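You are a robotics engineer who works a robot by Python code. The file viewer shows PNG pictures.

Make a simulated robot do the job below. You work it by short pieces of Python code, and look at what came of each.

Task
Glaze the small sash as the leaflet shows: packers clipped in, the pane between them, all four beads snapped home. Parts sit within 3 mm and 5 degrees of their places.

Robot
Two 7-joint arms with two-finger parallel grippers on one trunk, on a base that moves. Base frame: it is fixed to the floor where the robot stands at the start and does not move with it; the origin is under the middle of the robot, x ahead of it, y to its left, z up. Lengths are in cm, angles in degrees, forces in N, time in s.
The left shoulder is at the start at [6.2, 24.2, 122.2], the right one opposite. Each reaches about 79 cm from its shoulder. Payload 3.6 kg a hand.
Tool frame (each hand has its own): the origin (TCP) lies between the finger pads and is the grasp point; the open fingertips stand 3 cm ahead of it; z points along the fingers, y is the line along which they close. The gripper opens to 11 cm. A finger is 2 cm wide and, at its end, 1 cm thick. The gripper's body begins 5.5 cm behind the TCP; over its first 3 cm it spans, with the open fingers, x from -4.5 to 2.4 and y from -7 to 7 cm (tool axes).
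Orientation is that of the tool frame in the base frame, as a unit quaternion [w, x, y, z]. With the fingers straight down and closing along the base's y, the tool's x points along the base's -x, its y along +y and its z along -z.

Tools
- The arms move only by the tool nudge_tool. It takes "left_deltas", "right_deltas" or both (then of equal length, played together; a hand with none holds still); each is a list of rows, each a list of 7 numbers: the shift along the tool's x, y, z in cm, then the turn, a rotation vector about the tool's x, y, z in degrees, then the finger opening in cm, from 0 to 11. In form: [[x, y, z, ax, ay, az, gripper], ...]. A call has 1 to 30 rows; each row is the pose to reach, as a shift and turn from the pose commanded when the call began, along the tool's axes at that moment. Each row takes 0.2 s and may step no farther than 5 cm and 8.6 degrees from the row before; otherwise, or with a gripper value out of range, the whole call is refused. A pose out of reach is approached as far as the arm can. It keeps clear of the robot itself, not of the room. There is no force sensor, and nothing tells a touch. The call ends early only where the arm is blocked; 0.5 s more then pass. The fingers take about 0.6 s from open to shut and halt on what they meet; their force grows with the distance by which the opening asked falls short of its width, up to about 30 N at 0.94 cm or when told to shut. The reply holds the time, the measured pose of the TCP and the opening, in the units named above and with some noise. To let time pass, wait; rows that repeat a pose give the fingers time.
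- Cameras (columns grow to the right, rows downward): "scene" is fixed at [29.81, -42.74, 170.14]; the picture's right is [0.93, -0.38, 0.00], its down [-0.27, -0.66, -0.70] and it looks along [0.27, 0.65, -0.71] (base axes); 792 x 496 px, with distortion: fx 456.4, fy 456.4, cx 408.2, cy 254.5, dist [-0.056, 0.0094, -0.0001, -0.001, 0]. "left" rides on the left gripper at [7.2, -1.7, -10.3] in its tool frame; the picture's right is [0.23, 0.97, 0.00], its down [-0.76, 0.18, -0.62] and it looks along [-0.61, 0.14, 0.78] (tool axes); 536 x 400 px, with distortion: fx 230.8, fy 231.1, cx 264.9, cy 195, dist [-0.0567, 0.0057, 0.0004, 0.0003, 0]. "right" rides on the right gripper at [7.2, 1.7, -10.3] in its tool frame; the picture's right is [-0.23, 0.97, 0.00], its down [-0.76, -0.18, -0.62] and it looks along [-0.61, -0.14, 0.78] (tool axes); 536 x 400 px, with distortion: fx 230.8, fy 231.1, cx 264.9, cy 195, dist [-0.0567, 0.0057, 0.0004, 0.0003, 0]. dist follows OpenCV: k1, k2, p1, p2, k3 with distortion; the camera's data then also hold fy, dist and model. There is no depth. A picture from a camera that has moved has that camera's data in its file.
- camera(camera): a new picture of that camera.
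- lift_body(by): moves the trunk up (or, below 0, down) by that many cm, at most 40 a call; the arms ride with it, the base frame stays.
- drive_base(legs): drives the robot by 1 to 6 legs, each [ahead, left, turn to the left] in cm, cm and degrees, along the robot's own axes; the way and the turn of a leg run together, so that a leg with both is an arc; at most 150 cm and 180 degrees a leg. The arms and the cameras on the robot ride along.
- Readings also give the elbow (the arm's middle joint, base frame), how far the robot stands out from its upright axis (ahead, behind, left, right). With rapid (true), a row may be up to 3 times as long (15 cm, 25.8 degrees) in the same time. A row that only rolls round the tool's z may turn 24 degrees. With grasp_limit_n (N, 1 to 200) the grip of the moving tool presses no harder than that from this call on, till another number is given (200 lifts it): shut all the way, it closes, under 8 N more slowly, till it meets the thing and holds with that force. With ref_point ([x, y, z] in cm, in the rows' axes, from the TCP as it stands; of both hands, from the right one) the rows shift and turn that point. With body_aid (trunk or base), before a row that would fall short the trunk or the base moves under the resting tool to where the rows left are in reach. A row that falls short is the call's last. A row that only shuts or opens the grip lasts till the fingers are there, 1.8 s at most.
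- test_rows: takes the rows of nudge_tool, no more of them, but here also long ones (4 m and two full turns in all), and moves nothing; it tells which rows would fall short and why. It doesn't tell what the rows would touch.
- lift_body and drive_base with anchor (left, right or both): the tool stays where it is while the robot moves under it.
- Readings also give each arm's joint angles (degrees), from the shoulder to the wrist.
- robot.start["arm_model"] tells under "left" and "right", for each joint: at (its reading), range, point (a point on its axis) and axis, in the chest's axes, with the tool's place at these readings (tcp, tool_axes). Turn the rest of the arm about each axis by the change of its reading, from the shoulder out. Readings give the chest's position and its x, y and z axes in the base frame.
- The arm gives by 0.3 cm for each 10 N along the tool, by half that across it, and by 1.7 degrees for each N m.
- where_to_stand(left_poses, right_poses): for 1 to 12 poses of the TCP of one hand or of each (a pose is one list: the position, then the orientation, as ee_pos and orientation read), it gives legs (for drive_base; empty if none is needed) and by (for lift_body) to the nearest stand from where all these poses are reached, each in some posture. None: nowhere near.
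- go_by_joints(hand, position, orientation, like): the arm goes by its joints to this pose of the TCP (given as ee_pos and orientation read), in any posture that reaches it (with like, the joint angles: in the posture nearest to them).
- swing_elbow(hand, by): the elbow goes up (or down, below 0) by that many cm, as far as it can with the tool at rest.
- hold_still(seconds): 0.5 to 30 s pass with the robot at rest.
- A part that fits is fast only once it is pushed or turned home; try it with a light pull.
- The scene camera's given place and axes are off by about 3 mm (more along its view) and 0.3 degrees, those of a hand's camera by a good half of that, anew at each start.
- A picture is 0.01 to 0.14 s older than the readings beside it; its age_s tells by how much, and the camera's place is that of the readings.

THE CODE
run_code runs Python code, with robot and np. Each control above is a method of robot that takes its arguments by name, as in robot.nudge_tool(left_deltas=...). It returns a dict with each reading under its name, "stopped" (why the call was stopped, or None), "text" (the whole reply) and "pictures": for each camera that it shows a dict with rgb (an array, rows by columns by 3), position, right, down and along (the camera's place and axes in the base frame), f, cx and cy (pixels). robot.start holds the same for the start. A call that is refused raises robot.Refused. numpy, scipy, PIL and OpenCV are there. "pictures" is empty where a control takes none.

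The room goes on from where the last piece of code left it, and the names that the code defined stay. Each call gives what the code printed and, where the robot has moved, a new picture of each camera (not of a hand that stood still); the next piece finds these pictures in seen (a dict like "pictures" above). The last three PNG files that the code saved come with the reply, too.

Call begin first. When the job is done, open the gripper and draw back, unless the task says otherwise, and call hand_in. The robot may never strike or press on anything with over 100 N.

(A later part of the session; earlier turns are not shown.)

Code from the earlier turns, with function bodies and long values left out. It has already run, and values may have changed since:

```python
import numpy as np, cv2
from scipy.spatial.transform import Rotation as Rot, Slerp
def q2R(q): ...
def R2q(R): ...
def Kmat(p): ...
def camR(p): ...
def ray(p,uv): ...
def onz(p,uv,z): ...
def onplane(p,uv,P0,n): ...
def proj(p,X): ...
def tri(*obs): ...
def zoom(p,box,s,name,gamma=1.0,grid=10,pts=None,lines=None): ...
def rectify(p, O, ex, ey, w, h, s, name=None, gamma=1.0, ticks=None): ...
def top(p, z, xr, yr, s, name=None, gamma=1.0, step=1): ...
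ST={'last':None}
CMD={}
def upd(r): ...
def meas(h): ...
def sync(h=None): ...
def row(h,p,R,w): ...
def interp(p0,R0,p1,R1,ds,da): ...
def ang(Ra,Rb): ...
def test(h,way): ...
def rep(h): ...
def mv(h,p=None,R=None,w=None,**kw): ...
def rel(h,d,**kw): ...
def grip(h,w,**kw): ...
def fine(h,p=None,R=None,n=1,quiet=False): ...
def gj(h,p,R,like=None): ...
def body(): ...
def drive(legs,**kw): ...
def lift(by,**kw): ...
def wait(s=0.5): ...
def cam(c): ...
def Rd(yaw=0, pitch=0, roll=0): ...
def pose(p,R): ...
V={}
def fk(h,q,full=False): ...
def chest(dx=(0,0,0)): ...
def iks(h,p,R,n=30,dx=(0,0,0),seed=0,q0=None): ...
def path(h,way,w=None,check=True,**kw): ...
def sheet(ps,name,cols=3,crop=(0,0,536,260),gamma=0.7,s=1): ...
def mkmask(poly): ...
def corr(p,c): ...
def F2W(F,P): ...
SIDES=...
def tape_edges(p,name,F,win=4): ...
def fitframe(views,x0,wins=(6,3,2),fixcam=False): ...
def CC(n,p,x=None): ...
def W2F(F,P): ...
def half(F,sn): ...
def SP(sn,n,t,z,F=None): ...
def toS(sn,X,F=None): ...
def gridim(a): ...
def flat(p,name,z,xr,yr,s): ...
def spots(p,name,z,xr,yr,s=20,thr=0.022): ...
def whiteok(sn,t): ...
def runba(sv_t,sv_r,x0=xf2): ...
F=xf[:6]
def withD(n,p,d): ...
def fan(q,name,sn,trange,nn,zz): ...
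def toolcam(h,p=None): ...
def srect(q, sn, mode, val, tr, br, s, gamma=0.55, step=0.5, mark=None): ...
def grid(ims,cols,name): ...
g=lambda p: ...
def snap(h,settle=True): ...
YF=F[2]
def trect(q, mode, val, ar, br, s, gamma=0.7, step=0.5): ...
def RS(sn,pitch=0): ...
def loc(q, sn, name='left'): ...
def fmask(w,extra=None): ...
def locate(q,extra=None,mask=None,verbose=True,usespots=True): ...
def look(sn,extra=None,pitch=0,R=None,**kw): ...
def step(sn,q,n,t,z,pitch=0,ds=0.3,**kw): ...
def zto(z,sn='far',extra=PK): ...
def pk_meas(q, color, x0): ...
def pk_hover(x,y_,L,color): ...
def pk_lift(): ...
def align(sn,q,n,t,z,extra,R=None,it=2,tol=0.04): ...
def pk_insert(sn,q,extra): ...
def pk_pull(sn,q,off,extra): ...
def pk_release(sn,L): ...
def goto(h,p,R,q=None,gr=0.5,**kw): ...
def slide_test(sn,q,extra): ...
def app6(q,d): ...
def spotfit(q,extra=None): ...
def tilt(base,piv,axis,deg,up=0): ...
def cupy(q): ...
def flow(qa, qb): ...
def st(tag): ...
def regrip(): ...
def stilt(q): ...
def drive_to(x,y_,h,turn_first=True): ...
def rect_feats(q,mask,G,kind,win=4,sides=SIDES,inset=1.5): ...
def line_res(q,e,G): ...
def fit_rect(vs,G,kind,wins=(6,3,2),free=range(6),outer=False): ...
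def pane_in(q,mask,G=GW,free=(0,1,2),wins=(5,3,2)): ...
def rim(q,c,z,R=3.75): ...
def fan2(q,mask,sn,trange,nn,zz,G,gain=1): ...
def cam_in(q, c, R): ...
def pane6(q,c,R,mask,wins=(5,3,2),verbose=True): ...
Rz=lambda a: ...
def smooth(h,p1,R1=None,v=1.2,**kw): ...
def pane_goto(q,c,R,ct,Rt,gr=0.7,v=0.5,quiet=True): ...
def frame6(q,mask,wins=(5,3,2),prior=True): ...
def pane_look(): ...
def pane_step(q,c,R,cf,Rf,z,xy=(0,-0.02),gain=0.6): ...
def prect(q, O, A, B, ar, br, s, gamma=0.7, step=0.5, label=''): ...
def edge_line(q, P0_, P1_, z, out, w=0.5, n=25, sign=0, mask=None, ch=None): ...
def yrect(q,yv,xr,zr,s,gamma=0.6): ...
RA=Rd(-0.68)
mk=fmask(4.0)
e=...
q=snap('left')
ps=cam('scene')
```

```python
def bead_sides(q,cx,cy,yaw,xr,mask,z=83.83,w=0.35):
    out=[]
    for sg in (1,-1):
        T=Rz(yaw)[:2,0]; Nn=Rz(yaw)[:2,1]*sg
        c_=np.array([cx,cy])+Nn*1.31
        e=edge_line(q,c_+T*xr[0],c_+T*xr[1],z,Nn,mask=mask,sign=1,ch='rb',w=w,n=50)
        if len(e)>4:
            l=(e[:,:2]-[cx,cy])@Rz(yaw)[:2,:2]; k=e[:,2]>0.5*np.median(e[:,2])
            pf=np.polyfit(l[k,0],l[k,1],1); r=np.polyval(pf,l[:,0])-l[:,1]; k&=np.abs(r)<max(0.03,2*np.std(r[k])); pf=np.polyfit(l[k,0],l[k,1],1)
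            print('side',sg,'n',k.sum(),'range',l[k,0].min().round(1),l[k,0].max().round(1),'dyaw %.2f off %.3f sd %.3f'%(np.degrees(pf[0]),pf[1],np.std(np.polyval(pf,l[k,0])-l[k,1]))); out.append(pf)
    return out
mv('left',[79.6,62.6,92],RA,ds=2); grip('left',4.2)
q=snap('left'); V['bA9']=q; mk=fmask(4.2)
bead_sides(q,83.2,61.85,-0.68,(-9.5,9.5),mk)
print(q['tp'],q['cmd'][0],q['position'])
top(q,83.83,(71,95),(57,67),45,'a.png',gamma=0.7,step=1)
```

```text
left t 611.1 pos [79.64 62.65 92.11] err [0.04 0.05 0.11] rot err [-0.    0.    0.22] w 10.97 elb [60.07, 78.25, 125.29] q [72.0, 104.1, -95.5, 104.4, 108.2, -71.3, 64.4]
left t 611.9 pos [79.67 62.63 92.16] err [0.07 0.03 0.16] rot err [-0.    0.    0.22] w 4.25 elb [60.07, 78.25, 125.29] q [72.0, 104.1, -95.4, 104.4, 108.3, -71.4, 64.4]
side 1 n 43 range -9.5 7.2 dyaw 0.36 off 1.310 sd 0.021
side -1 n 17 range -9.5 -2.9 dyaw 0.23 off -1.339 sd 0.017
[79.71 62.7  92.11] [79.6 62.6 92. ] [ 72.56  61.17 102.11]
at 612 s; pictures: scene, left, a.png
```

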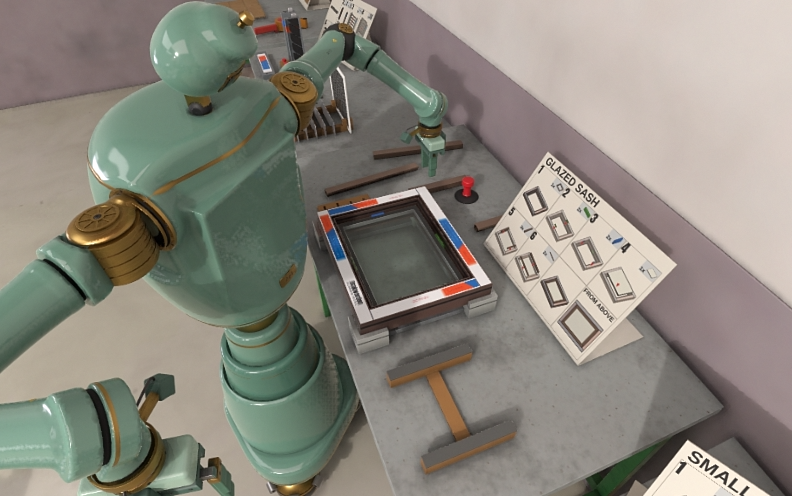

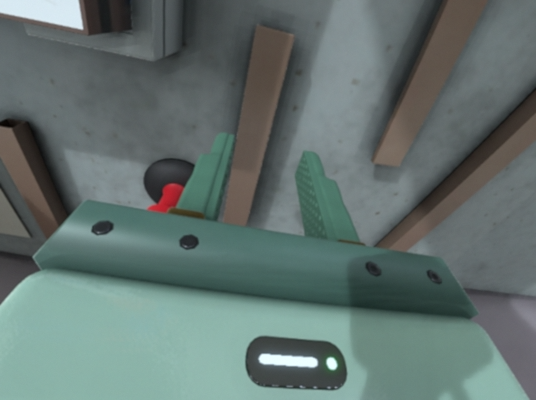

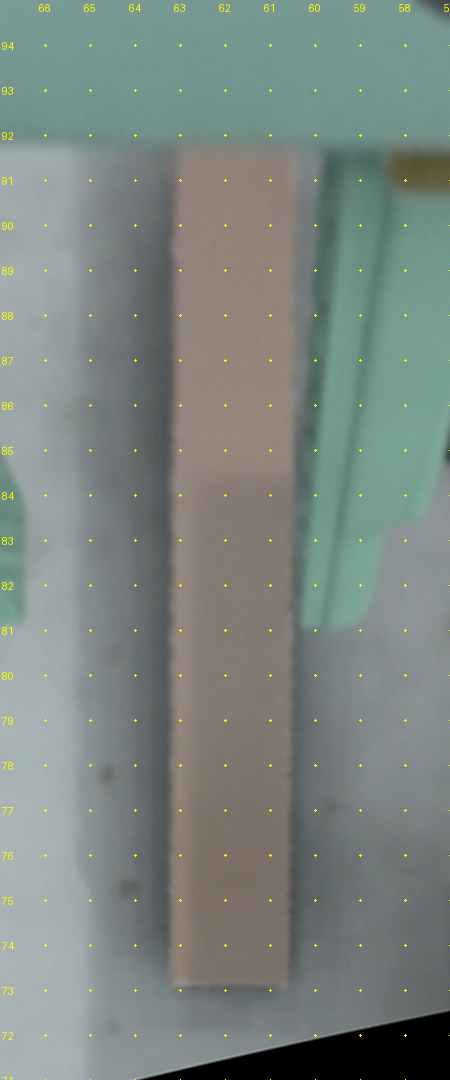

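```python
RA=Rd(-0.38)
def bead_ends(q,cx,cy,yaw,L,mask,z=83.83,w=0.45):
    out=[]
    for sg in (-1,1):
        T=Rz(yaw)[:2,0]*sg; Nn=Rz(yaw)[:2,1]; c_=np.array([cx,cy])+T*L/2
        e=edge_line(q,c_-Nn*0.9,c_+Nn*0.9,z,T,mask=mask,sign=1,ch='rb',w=w,n=12)
        out.append(np.median((e[:,:2]-[cx,cy])@Rz(yaw)[:2,0]) if len(e) else np.nan)
    return np.array(out)
print(bead_ends(V['bA9'],83.05,61.84,-0.38,19.9,mk))
grip('left',11,quiet=True); mk=fmask(11)
for P_ in ([79.9,63.4,96],[80,63.4,99],[90,63.4,88.5+4]):
    mv('left',P_,RA,ds=2,quiet=True); q=snap('left')
    print(q['position'],q['tp']-q['cmd'][0],bead_ends(q,83.05,61.84,-0.38,19.9,mk)); bead_sides(q,83.05,61.84,-0.38,(-9.5,9.5),mk)
```

```text
[-9.97   nan]
[ 72.88  61.89 106.21] [0.13 0.03 0.2 ] [-9.89 10.07]
side 1 n 47 range -9.5 9.5 dyaw -0.05 off 1.294 sd 0.025
side -1 n 49 range -9.5 9.5 dyaw -0.11 off -1.372 sd 0.029
[ 72.93  61.89 109.15] [0.08 0.03 0.15] [-9.92 10.04]
side 1 n 48 range -9.5 9.5 dyaw -0.03 off 1.298 sd 0.037
side -1 n 47 range -9.5 9.5 dyaw -0.19 off -1.358 sd 0.029
[ 82.9   61.9  102.69] [0.04 0.05 0.19] [ nan 9.99]
side 1 n 27 range -1.0 9.5 dyaw -0.17 off 1.369 sd 0.016
side -1 n 25 range -0.6 9.5 dyaw -0.19 off -1.277 sd 0.014
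at 618 s; pictures: scene, left
```

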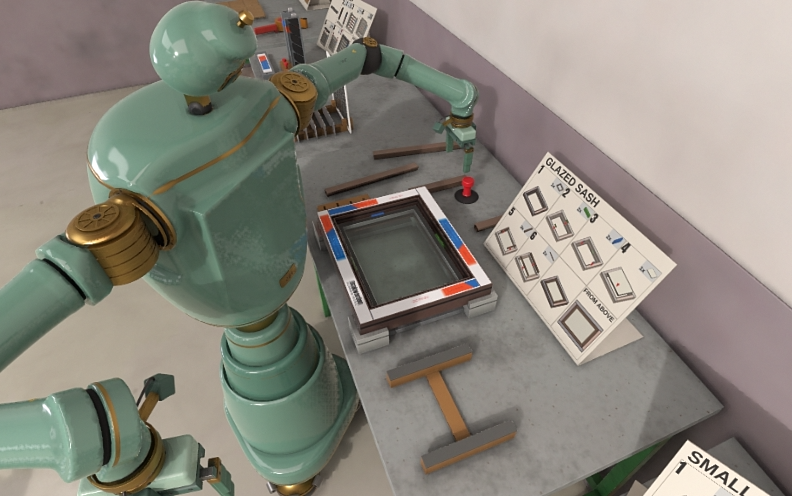

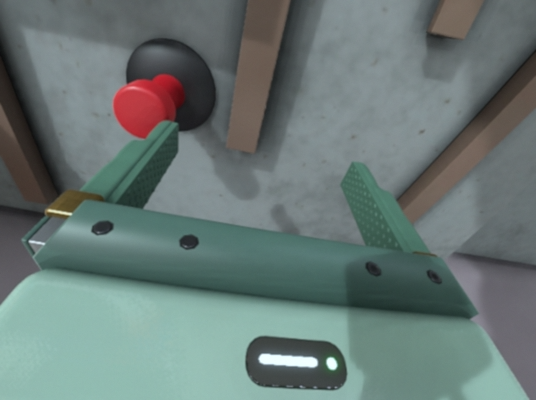

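```python
RA=Rd(-0.5-0.1)
mv('left',[83.0,61.80,92],RA,ds=2,quiet=True); grip('left',4.4,quiet=True)
mv('left',[83.0,61.80,87.6],RA,ds=1.0); q=snap('left'); mk=fmask(4.4)
s_=bead_sides(q,83.1,61.83,-0.5,(-9.5,9.5),mk); print(q['tp'])
assert len(s_)==2 and abs(s_[0][1]-1.32)<0.2
mv('left',[83.0,61.80,86.25],RA,ds=0.4); q=snap('left'); V['bA10']=q
bead_sides(q,83.1,61.83,-0.5,(-9.5,9.5),mk); print(q['tp'],np.degrees(Rot.from_matrix(q['tR']@Rd(-0.5).T).as_rotvec()))
grid([trect(q,'z',2.55,(-4,4),(-4,8),70),trect(q,'x',1.1,(-4,4),(-2,10),70)],2,'a.png')
```

```text
left t 621.6 pos [83.09 61.98 87.64] err [0.09 0.18 0.04] rot err [0.23 0.11 0.14] w 4.43 elb [63.64, 74.84, 123.07] q [65.8, 94.5, -94.9, 92.2, 108.6, -64.4, 59.0]
side 1 n 37 range -8.3 6.4 dyaw 0.05 off 1.485 sd 0.018
side -1 n 36 range -7.6 6.4 dyaw -0.06 off -1.162 sd 0.020
[83.07 61.94 87.69]
left t 623.2 pos [83.08 61.78 86.28] err [ 0.08 -0.02  0.03] rot err [0.23 0.11 0.14] w 4.43 elb [63.96, 75.24, 122.64] q [64.6, 93.0, -95.9, 90.6, 108.0, -61.8, 58.1]
side 1 n 32 range -7.9 4.8 dyaw -0.04 off 1.362 sd 0.011
side -1 n 32 range -7.6 4.8 dyaw -0.18 off -1.297 sd 0.021
[83.13 61.79 86.36] [0.22 0.05 0.02]
at 624 s; pictures: scene, left, a.png
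```

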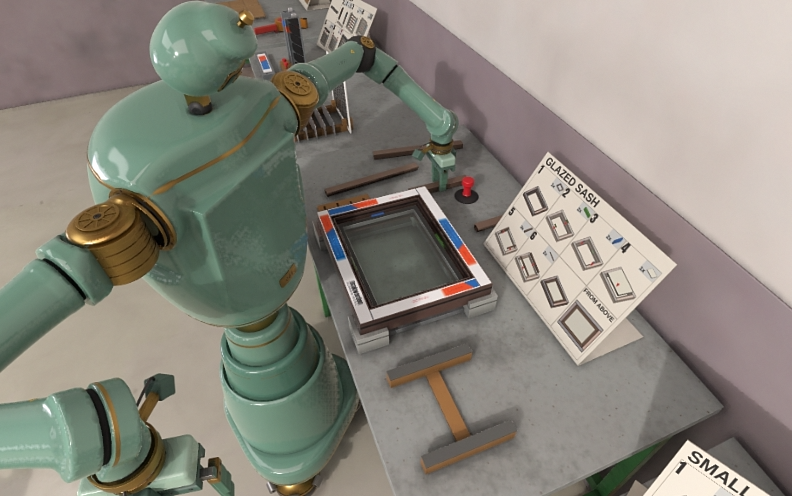

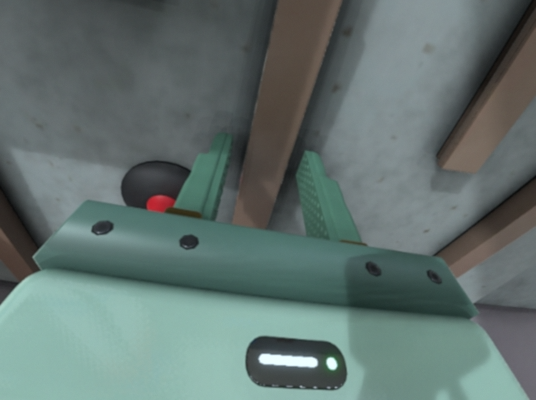

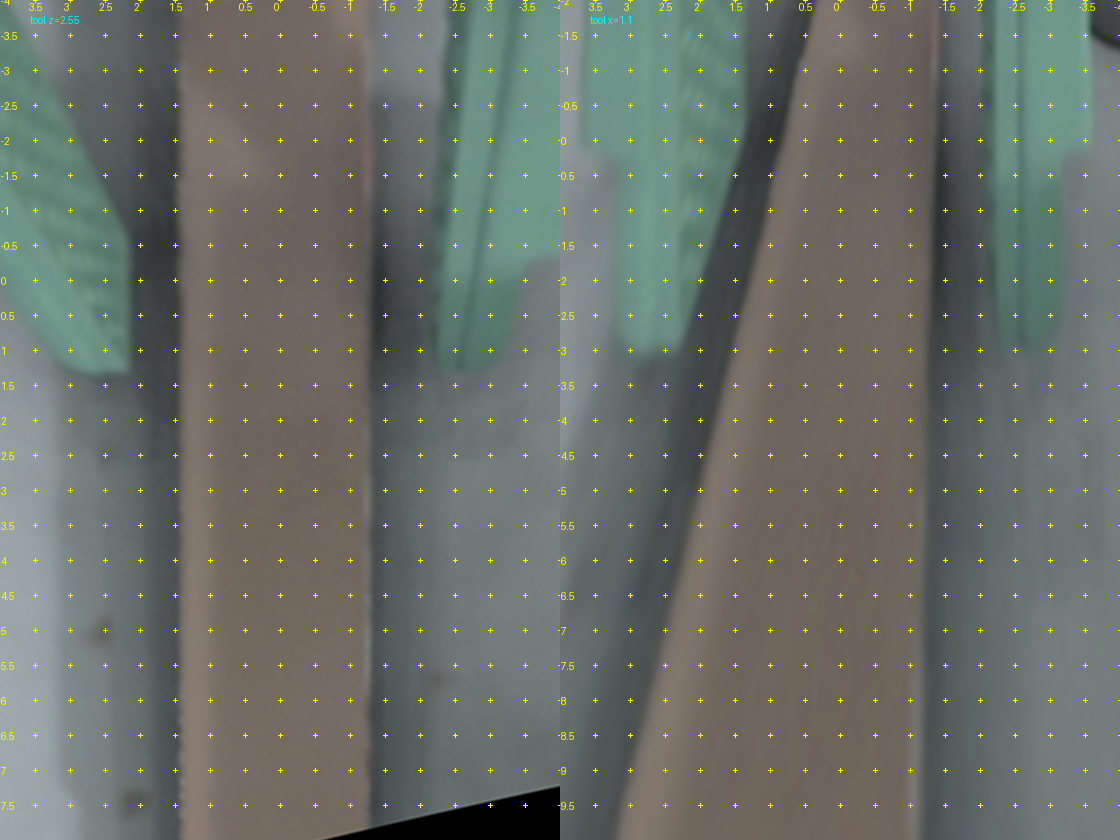

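```python
def inhand(q,zt=2.55,xr=(-4.5,7.2),show=None):
    # edges of the held bead's top in the tool frame
    tq=dict(q); tc=toolcam('left',q); tc['rgb']=q['rgb']
    out=[]
    for sg in (1,-1):
        e=np.vstack([edge_line(tc,(a_,sg*1.32),(b_,sg*1.32),zt,(0,sg),sign=1,ch='rb',w=0.25,n=n_).reshape(-1,3) for a_,b_,n_ in ((1.7,7.4,25),)])
        pf=np.polyfit(e[:,0],e[:,1],1); out.append(pf)
        print('side',sg,'y at x=0 %.3f at x=7 %.3f slope deg %.2f sd %.3f'%(pf[1],np.polyval(pf,7),np.degrees(pf[0]),np.std(np.polyval(pf,e[:,0])-e[:,1])))
    return out
grip('left',3.1,quiet=True); grip('left',0,grasp_limit_n=20); wait(0.8)
q=snap('left'); inhand(q); V['bA11']=q
mv('left',CMD['left'][0]+[0,0,2],ds=0.5); q=snap('left'); inhand(q); V['bA12']=q
grid([trect(q,'z',2.55,(-4,4),(-4,8),70),trect(q,'x',1.1,(-4,4),(-2,10),70)],2,'a.png')
```

```text
left t 625.0 pos [83.21 61.9  86.42] err [0.21 0.1  0.17] rot err [0.23 0.11 0.14] w 2.57 elb [63.86, 75.07, 122.84] q [64.6, 93.1, -95.9, 90.6, 108.0, -61.8, 58.0]
side 1 y at x=0 1.359 at x=7 1.376 slope deg 0.13 sd 0.012
side -1 y at x=0 -1.298 at x=7 -1.258 slope deg 0.32 sd 0.018
left t 627.5 pos [83.2  61.71 88.53] err [ 0.2  -0.09  0.28] rot err [0.12 0.11 0.26] w 2.57 elb [63.59, 75.36, 123.61] q [65.6, 95.2, -93.5, 92.9, 109.1, -65.8, 59.5]
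side 1 y at x=0 1.357 at x=7 1.370 slope deg 0.11 sd 0.015
side -1 y at x=0 -1.292 at x=7 -1.278 slope deg 0.11 sd 0.015
at 628 s; pictures: scene, left, a.png
```

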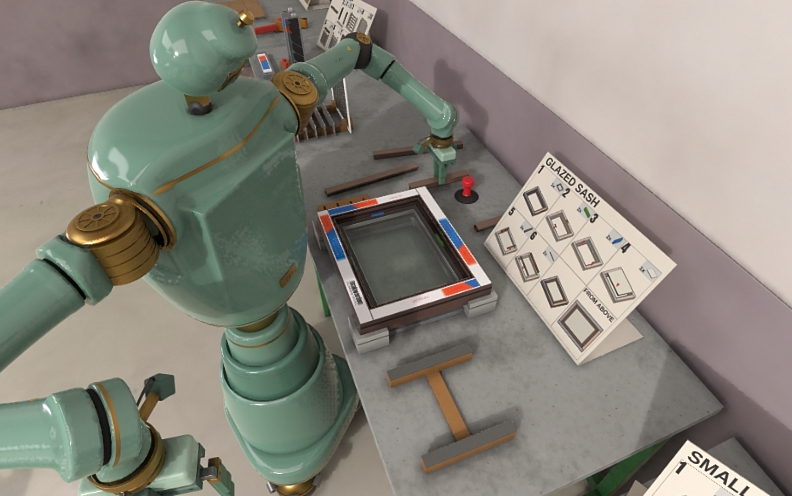

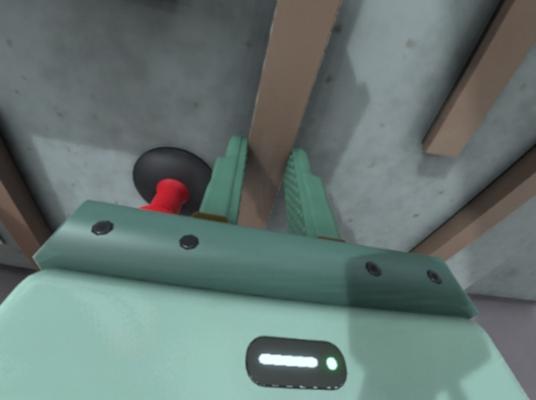

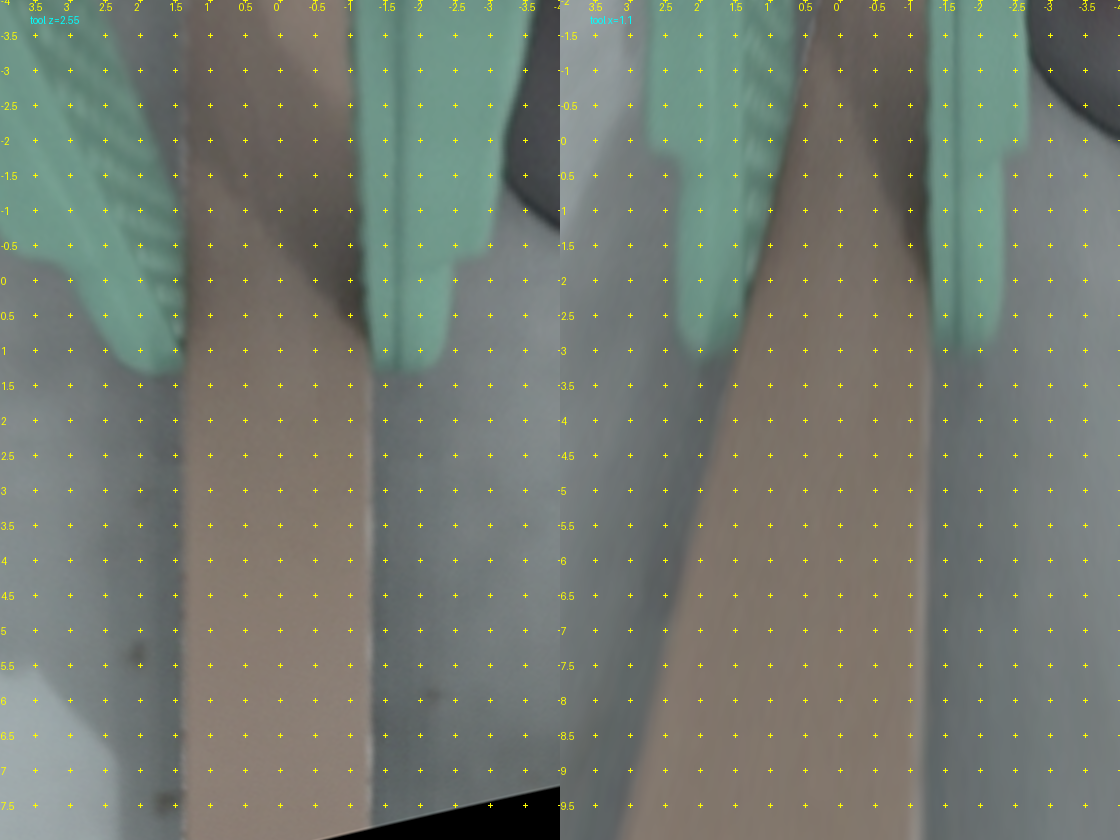

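```python
mv('left',[83,61.8,103],ds=2)
smooth('left',[68,40,105],Rd(-35),v=2.5)
drive_to(14,21,0)
print(CMD)
q=snap('left'); inhand(q)
```

```text
left t 630.0 pos [ 83.2   61.93 103.13] err [0.2  0.13 0.13] rot err [0.23 0.11 0.14] w 2.57 elb [59.53, 78.62, 126.12] q [77.1, 104.7, -78.7, 101.3, 123.4, -98.8, 71.4]
left t 633.5 pos [ 68.26  39.97 105.12] err [ 0.26 -0.03  0.12] rot err [0.18 0.18 0.09] w 2.57 elb [68.59, 68.96, 121.95] q [77.4, 79.4, -68.6, 131.6, 128.5, -116.2, 100.1]
base [13.52, 20.68, 0.1] chest [17.75, 20.91, 123.79] [0.1056, 0.0005, 0.9944] out [39.6, 32.0, 61.2, 61.6] travel [-35.1, 41.2]
{'left': (array([ 47.91,  54.52, 105.05]), array([[-0.99, -0.17, -0.  ],
       [-0.17,  0.99, -0.  ],
       [ 0.  ,  0.  , -1.  ]])), 'right': (array([ 46.35, -26.3 , 111.95]), array([[-0.58,  0.82,  0.  ],
       [ 0.82,  0.58,  0.  ],
       [ 0.  ,  0.  , -1.  ]]))}
side 1 y at x=0 1.001 at x=7 1.367 slope deg 3.00 sd 0.063
side -1 y at x=0 -1.377 at x=7 -1.267 slope deg 0.90 sd 0.035
at 638 s; pictures: scene, right, left
```

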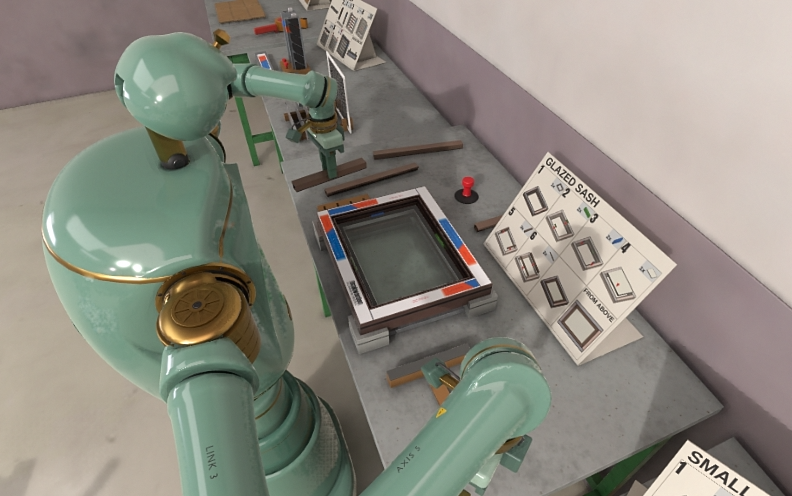

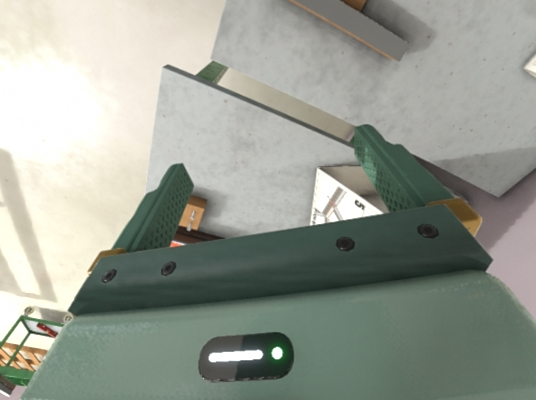

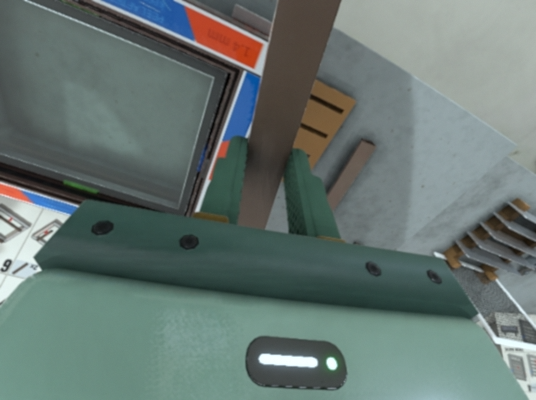

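```python
def BOX(L=20): return [[(x,y,z) for x in(-L/2,8.5) for y in(-1.4,1.4) for z in(2.5,4.5)]]
BB=BOX()
R0_=Rd(YF)
smooth('left',[53,42,104],R0_,v=2)
q=snap('left'); c,R=frame6(q,fmask(q['w'],BB)); print(c,q['tp']-q['cmd'][0])
smooth('left',[51.5,47,97.5],R0_,v=1.5)
q=snap('left'); V['pA1']=q; c,R=frame6(q,fmask(q['w'],BB)); print(c,q['tp']-q['cmd'][0])
ql=locate(q,BB); print(ql['tp']-q['cmd'][0])
print(SIDES, SP('left',0,0,90.92), SP('right',0,0,90.92))
top(ql,90.92,(42,62),(40,56),60,'a.png',gamma=0.6,step=1)
```

```text
left t 640.8 pos [ 53.04  42.03 104.01] err [0.04 0.03 0.01] rot err [0.   0.23 0.05] w 2.57 elb [40.44, 67.37, 119.32] q [82.1, 51.9, -74.9, 123.5, 127.0, -121.5, 111.0]
frame d [-0.11 -0.    0.07 -0.    0.    0.  ] {'far': 0, 'near': 12, 'left': 31, 'right': 38} res 0.02
[58.38 34.28 90.99] [0.13 0.03 0.03]
left t 643.4 pos [51.58 47.01 97.62] err [0.08 0.01 0.12] rot err [-0.11  0.23  0.05] w 2.57 elb [35.43, 71.26, 116.4] q [68.6, 61.2, -72.4, 125.4, 112.4, -112.2, 97.7]
frame d [-0.09  0.03  0.06 -0.01 -0.    0.02] {'far': 1, 'near': 21, 'left': 15, 'right': 0} res 0.02
[58.39 34.31 90.98] [0.12 0.02 0.07]
locate: spots 37 / 60 edges {'far': 1, 'near': 7, 'left': 0, 'right': 0} d [ 0.09 -0.05  0.01  0.03  0.01 -0.01] med res 0.48 sd [0.02 0.03 0.04]
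[ 0.22 -0.02  0.08]
{'far': (array([1., 0., 0.]), array([0., 1., 0.])), 'near': (array([-1.,  0.,  0.]), array([ 0., -1.,  0.])), 'left': (array([0., 1., 0.]), array([-1.,  0.,  0.])), 'right': (array([ 0., -1.,  0.]), array([1., 0., 0.]))} [58.74 51.19 90.92] [58.23 17.37 90.92]
at 644 s; pictures: scene, left, a.png
```

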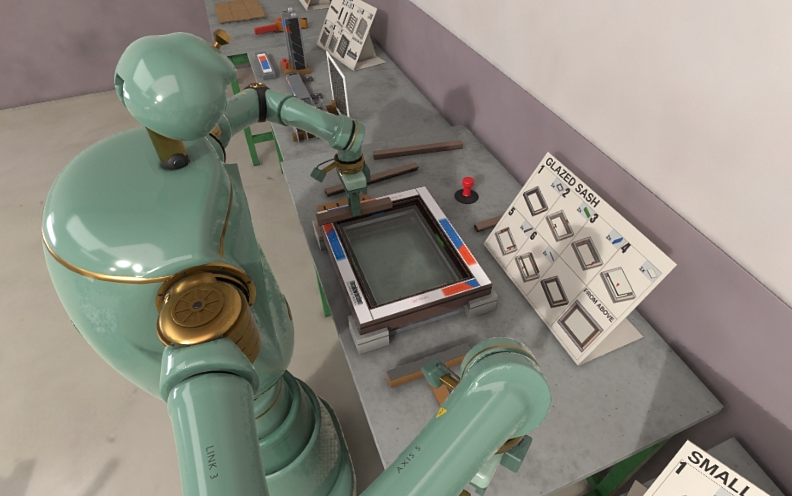

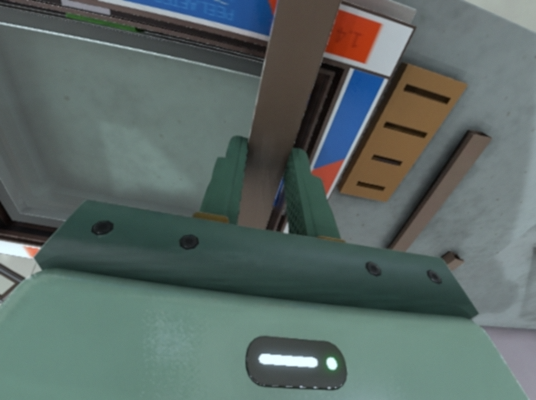

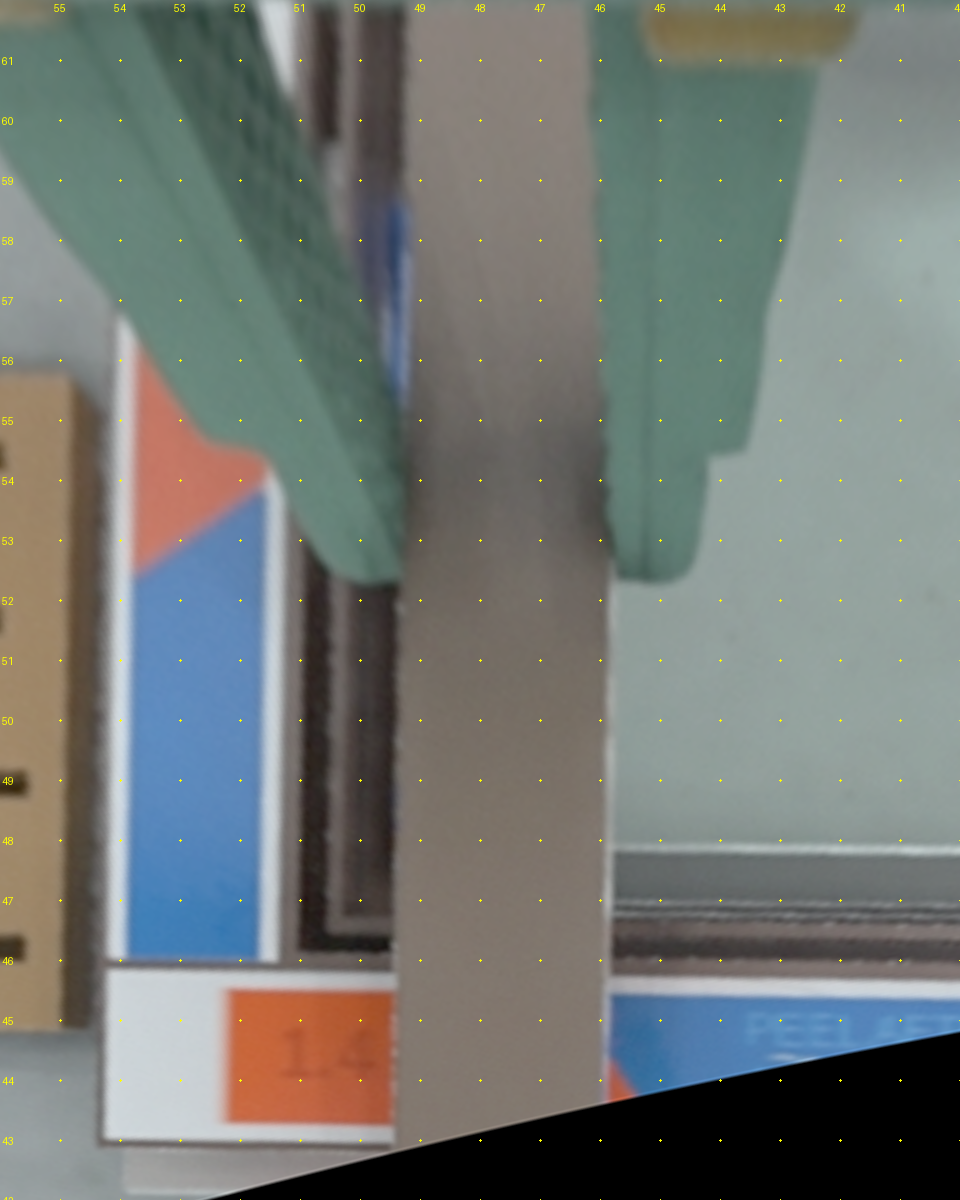

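```python
OFF=np.array([0.2,-0.01,0.05])
def tape_tool(q,sn,tr,w=0.3,n=25):
    # tape inner edge seen in this picture, in side coords of q
    A_,B_=SP(sn,0,np.array(tr,float),F[3]); o=(SP(sn,0,0,0)-SP(sn,1,0,0))[:2]
    img=dict(q); img['rgb']=np.repeat(q['rgb'].min(2)[...,None],3,2)
    e=edge_line(img,A_[:2],B_[:2],F[3],o,w=w,n=n,sign=1)
    s=toS(sn,np.c_[e[:,:2],e[:,0]*0+F[3]]); pf=np.polyfit(s[:,1],s[:,0],1)
    print('tape n at t=0 %.3f mean %.3f slope %.2f deg sd %.3f'%(pf[1],s[:,0].mean(),np.degrees(pf[0]),np.std(np.polyval(pf,s[:,1])-s[:,0]))); return pf
smooth('left',SP('left',-2.0,-0.04,96.3)-OFF,R0_,v=1.0)
q=snap('left'); print(toS('left',q['tp']),np.degrees(Rot.from_matrix(R0_.T@q['tR']).as_rotvec())); tape_tool(q,'left',(1.5,7.5))
mv('left',SP('left',-2.0,-0.04,94.7)-OFF,R0_,ds=0.3)
q=snap('left'); print(toS('left',q['tp']),np.degrees(Rot.from_matrix(R0_.T@q['tR']).as_rotvec())); tape_tool(q,'left',(1.8,7.5)); inhand(q)
ql=locate(q,BB); print(toS('left',ql['tp']),np.degrees(Rot.from_matrix(R0_.T@ql['tR']).as_rotvec()))
grid([srect(q,'left','z',90.92,(-6,8.5),(-5,2),100)],1,'a.png')
```

```text
left t 646.5 pos [58.59 49.22 96.27] err [0.04 0.02 0.02] rot err [-0.11  0.23  0.05] w 2.57 elb [37.43, 69.24, 114.71] q [67.7, 55.5, -68.8, 108.0, 111.4, -112.8, 85.4]
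[-1.99  0.06 96.31] [ 0.1   0.19 -0.02]
tape n at t=0 0.029 mean 0.021 slope -0.11 deg sd 0.012
left t 648.6 pos [58.71 49.12 94.87] err [ 0.16 -0.08  0.22] rot err [-0.11  0.23  0.05] w 2.57 elb [37.48, 69.11, 114.15] q [65.7, 54.9, -68.8, 107.1, 108.6, -110.7, 83.9]
[-1.96  0.03 94.83] [ 0.05  0.19 -0.07]
tape n at t=0 0.056 mean 0.064 slope 0.09 deg sd 0.008
side 1 y at x=0 1.503 at x=7 1.342 slope deg -1.32 sd 0.042
side -1 y at x=0 -1.273 at x=7 -1.284 slope deg -0.09 sd 0.023
locate: spots 31 / 58 edges {'far': 0, 'near': 0, 'left': 18, 'right': 0} d [ 0.02 -0.07 -0.07  0.03  0.    0.09] med res 0.36 sd [0.03 0.02 0.04]
[-2.03  0.01 94.77] [ 0.02  0.19 -0.16]
at 649 s; pictures: scene, left, a.png
```

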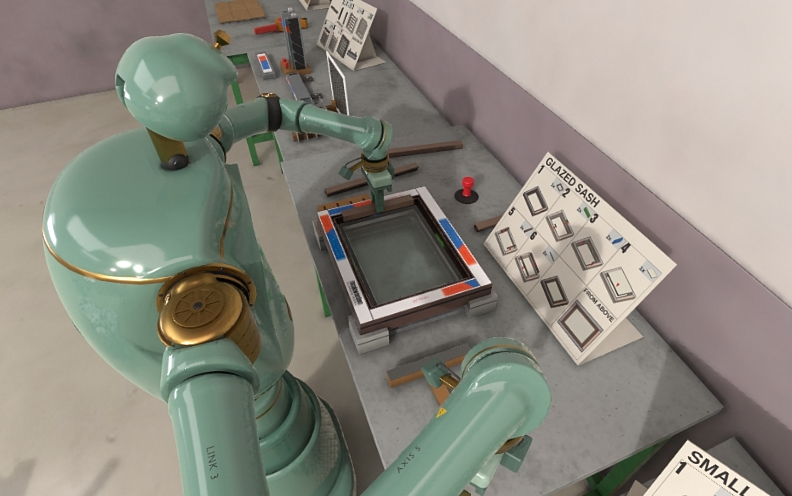

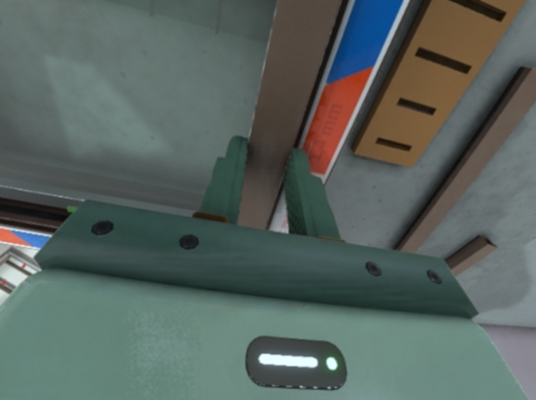

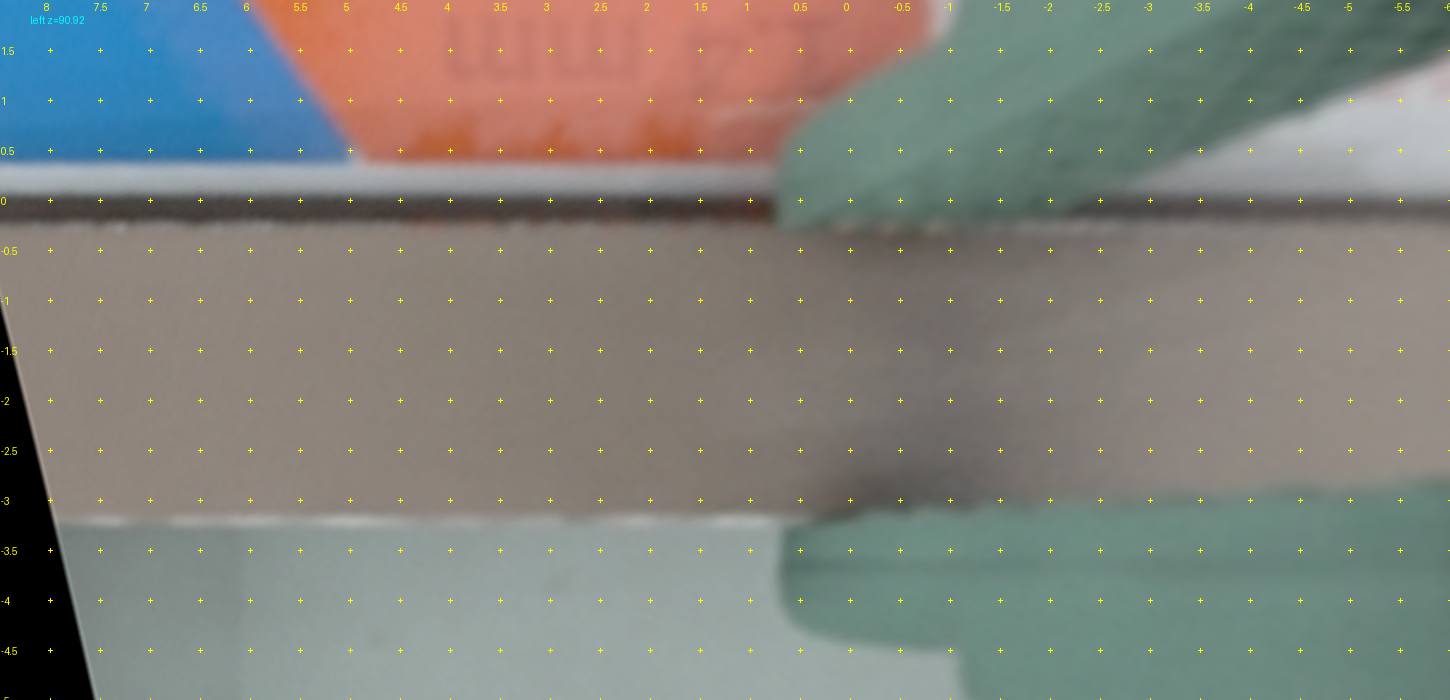

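```python
def st(sn,R,tr=(1.8,7.5),extra=None,spots_=True):
    q=snap('left'); ql=locate(q,BB if extra is None else extra,verbose=False,usespots=spots_)
    pf=tape_tool(ql,sn,tr)
    print('  cmd',toS(sn,q['cmd'][0]),'kin',toS(sn,q['tp']),'vis',toS(sn,ql['tp']),np.degrees(Rot.from_matrix(R.T@ql['tR']).as_rotvec()),'w',q['w']); return ql
def smove(sn,dn=0,dt=0,dz=0,ds=0.1,**kw):
    d_=SP(sn,dn,dt,dz)-SP(sn,0,0,0); return mv('left',CMD['left'][0]+d_,ds=ds,quiet=True,**kw)
smove('left',0.17,-0.05,-0.1); q=st('left',R0_)
smove('left',0.10,0,0); q=st('left',R0_)
smove('left',0,0,-0.3); q=st('left',R0_); inhand(q)
grid([srect(q,'left','z',90.92,(-6,8.5),(-5,2),100)],1,'a.png')
```

```text
tape n at t=0 -0.056 mean -0.043 slope 0.17 deg sd 0.005
  cmd [-1.82  0.11 94.55] kin [-1.88  0.   94.49] vis [-1.9  -0.12 94.57] [ 0.02  0.2  -0.01] w 2.57
tape n at t=0 -0.020 mean -0.020 slope -0.01 deg sd 0.009
  cmd [-1.72  0.11 94.55] kin [-1.69 -0.05 94.56] vis [-1.79 -0.08 94.63] [-0.05  0.21 -0.03] w 2.57
tape n at t=0 -0.057 mean -0.057 slope 0.00 deg sd 0.005
  cmd [-1.72  0.11 94.25] kin [-1.69  0.03 94.27] vis [-1.77 -0.05 94.3 ] [-0.09  0.16 -0.1 ] w 2.57
side 1 y at x=0 1.445 at x=7 1.461 slope deg 0.13 sd 0.024
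side -1 y at x=0 -1.283 at x=7 -1.299 slope deg -0.13 sd 0.030
at 653 s; pictures: scene, left, a.png
```

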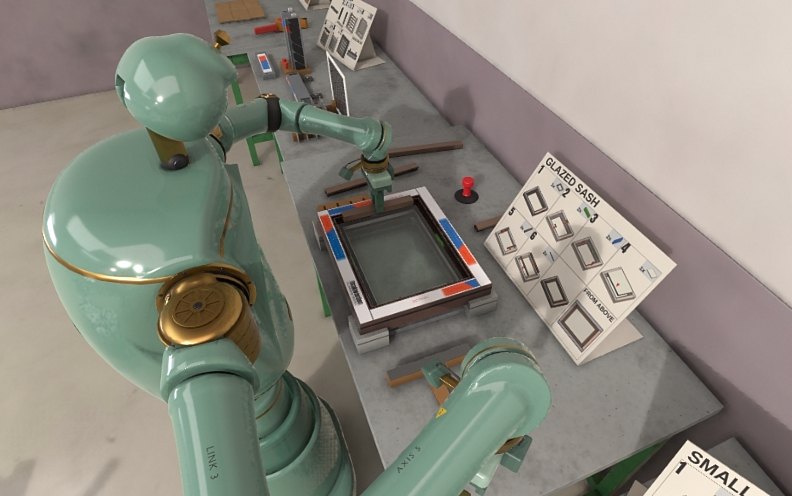

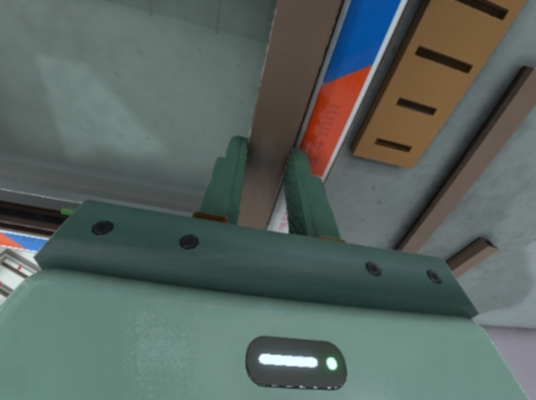

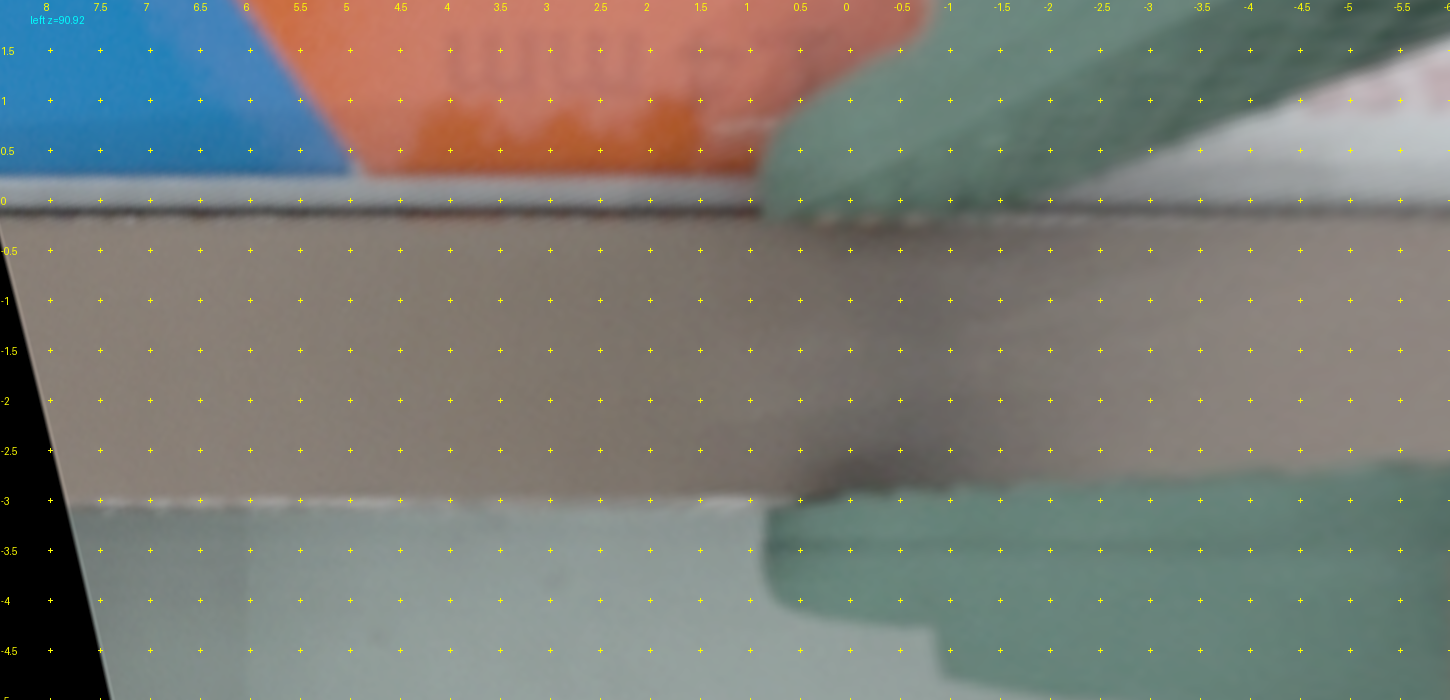

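```python
smove('left',0,0,-0.17); q=st('left',R0_); inhand(q)
smove('left',0,0,-0.13); q=st('left',R0_); inhand(q)
im1=srect(q,'left','z',90.92,(-6,8.5),(-4,1.5),100)
grid([im1],1,'a.png')
```

```text
tape n at t=0 -0.029 mean -0.026 slope 0.03 deg sd 0.005
  cmd [-1.72  0.11 94.08] kin [-1.63 -0.01 94.11] vis [-1.71 -0.05 94.17] [ 0.03  0.19 -0.1 ] w 2.57
side 1 y at x=0 1.448 at x=7 1.475 slope deg 0.22 sd 0.025
side -1 y at x=0 -1.311 at x=7 -1.272 slope deg 0.31 sd 0.027
tape n at t=0 -0.057 mean -0.042 slope 0.18 deg sd 0.007
  cmd [-1.72  0.11 93.95] kin [-1.8   0.01 93.99] vis [-1.81 -0.12 94.04] [-0.06  0.38 -0.12] w 2.57
side 1 y at x=0 1.579 at x=7 1.365 slope deg -1.75 sd 0.058
side -1 y at x=0 -1.258 at x=7 -1.289 slope deg -0.25 sd 0.017
at 655 s; pictures: scene, left, a.png
```

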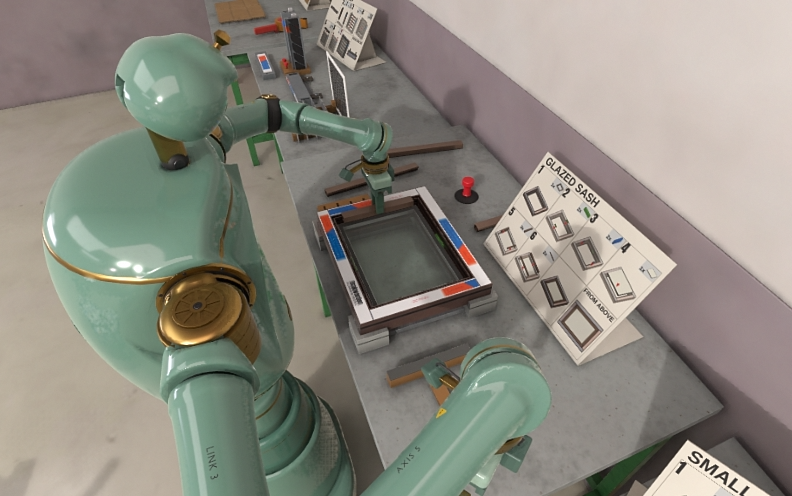

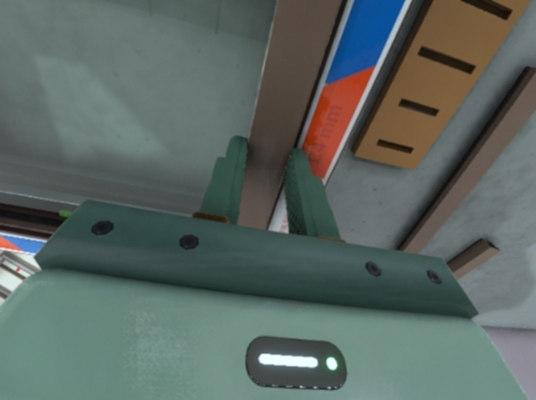

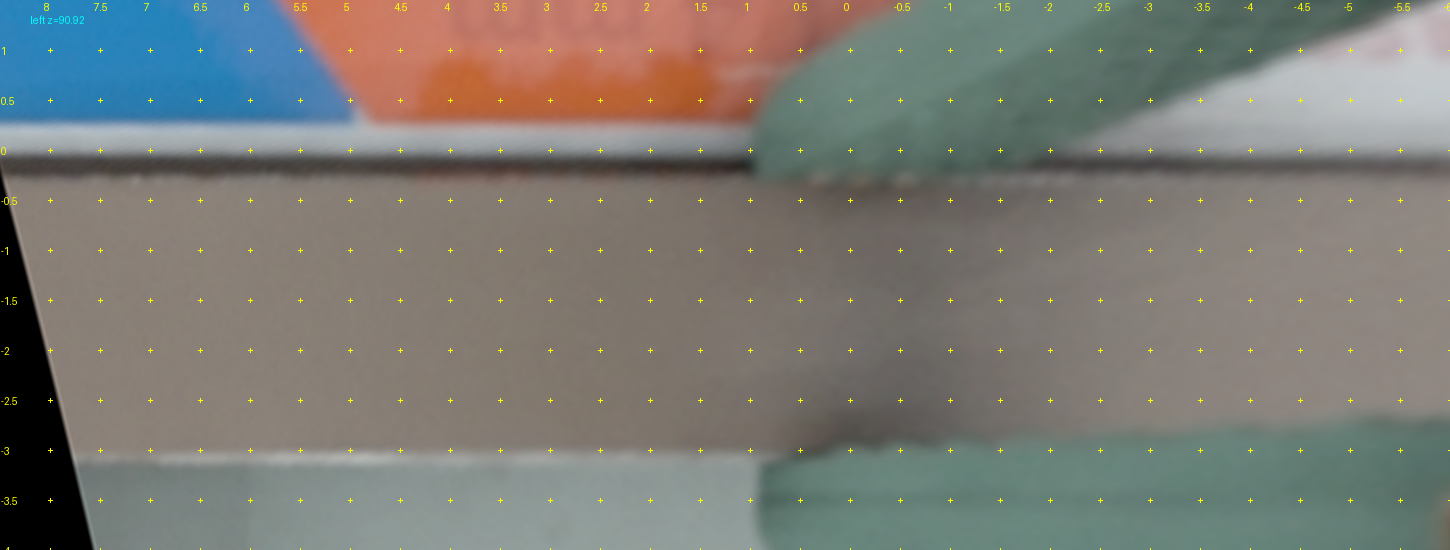

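```python
grip('left',3.3); wait(0.5)
q=st('left',R0_); im1=srect(q,'left','z',90.92,(-6,8.5),(-4,1.5),100)
smove('left',0,0,1.5,ds=0.5); grip('left',9,quiet=True)
mv('left',SP('left',-0.3,5.0,95.5)-OFF,R0_,ds=1.5); q=snap('left'); V['pA2']=q
ql=locate(q); print(toS('left',ql['tp']))
im2=srect(ql,'left','z',90.92,(-0.5,14),(-4,1.5),100)
grid([im1,im2],1,'a.png')
```

```text
left t 655.4 pos [58.62 49.49 94.  ] err [0.02 0.02 0.05] rot err [0.   0.23 0.05] w 3.26 elb [37.33, 69.08, 113.97] q [64.7, 55.0, -68.8, 106.4, 107.4, -109.7, 82.7]
tape n at t=0 -0.037 mean -0.028 slope 0.10 deg sd 0.003
  cmd [-1.72  0.11 93.95] kin [-1.78  0.03 93.99] vis [-1.77 -0.07 94.04] [-0.08  0.29 -0.1 ] w 3.26
left t 659.3 pos [53.51 51.   95.62] err [-0.02  0.03  0.17] rot err [ 0.    0.11 -0.06] w 9.02 elb [33.74, 71.75, 115.81] q [63.7, 64.2, -68.8, 118.9, 108.9, -108.4, 86.1]
locate: spots 29 / 46 edges {'far': 0, 'near': 0, 'left': 20, 'right': 0} d [ 0.15 -0.03  0.06  0.04  0.05  0.09] med res 0.29 sd [0.04 0.02 0.05]
[-0.36  4.99 95.59]
at 660 s; pictures: scene, left, a.png
```

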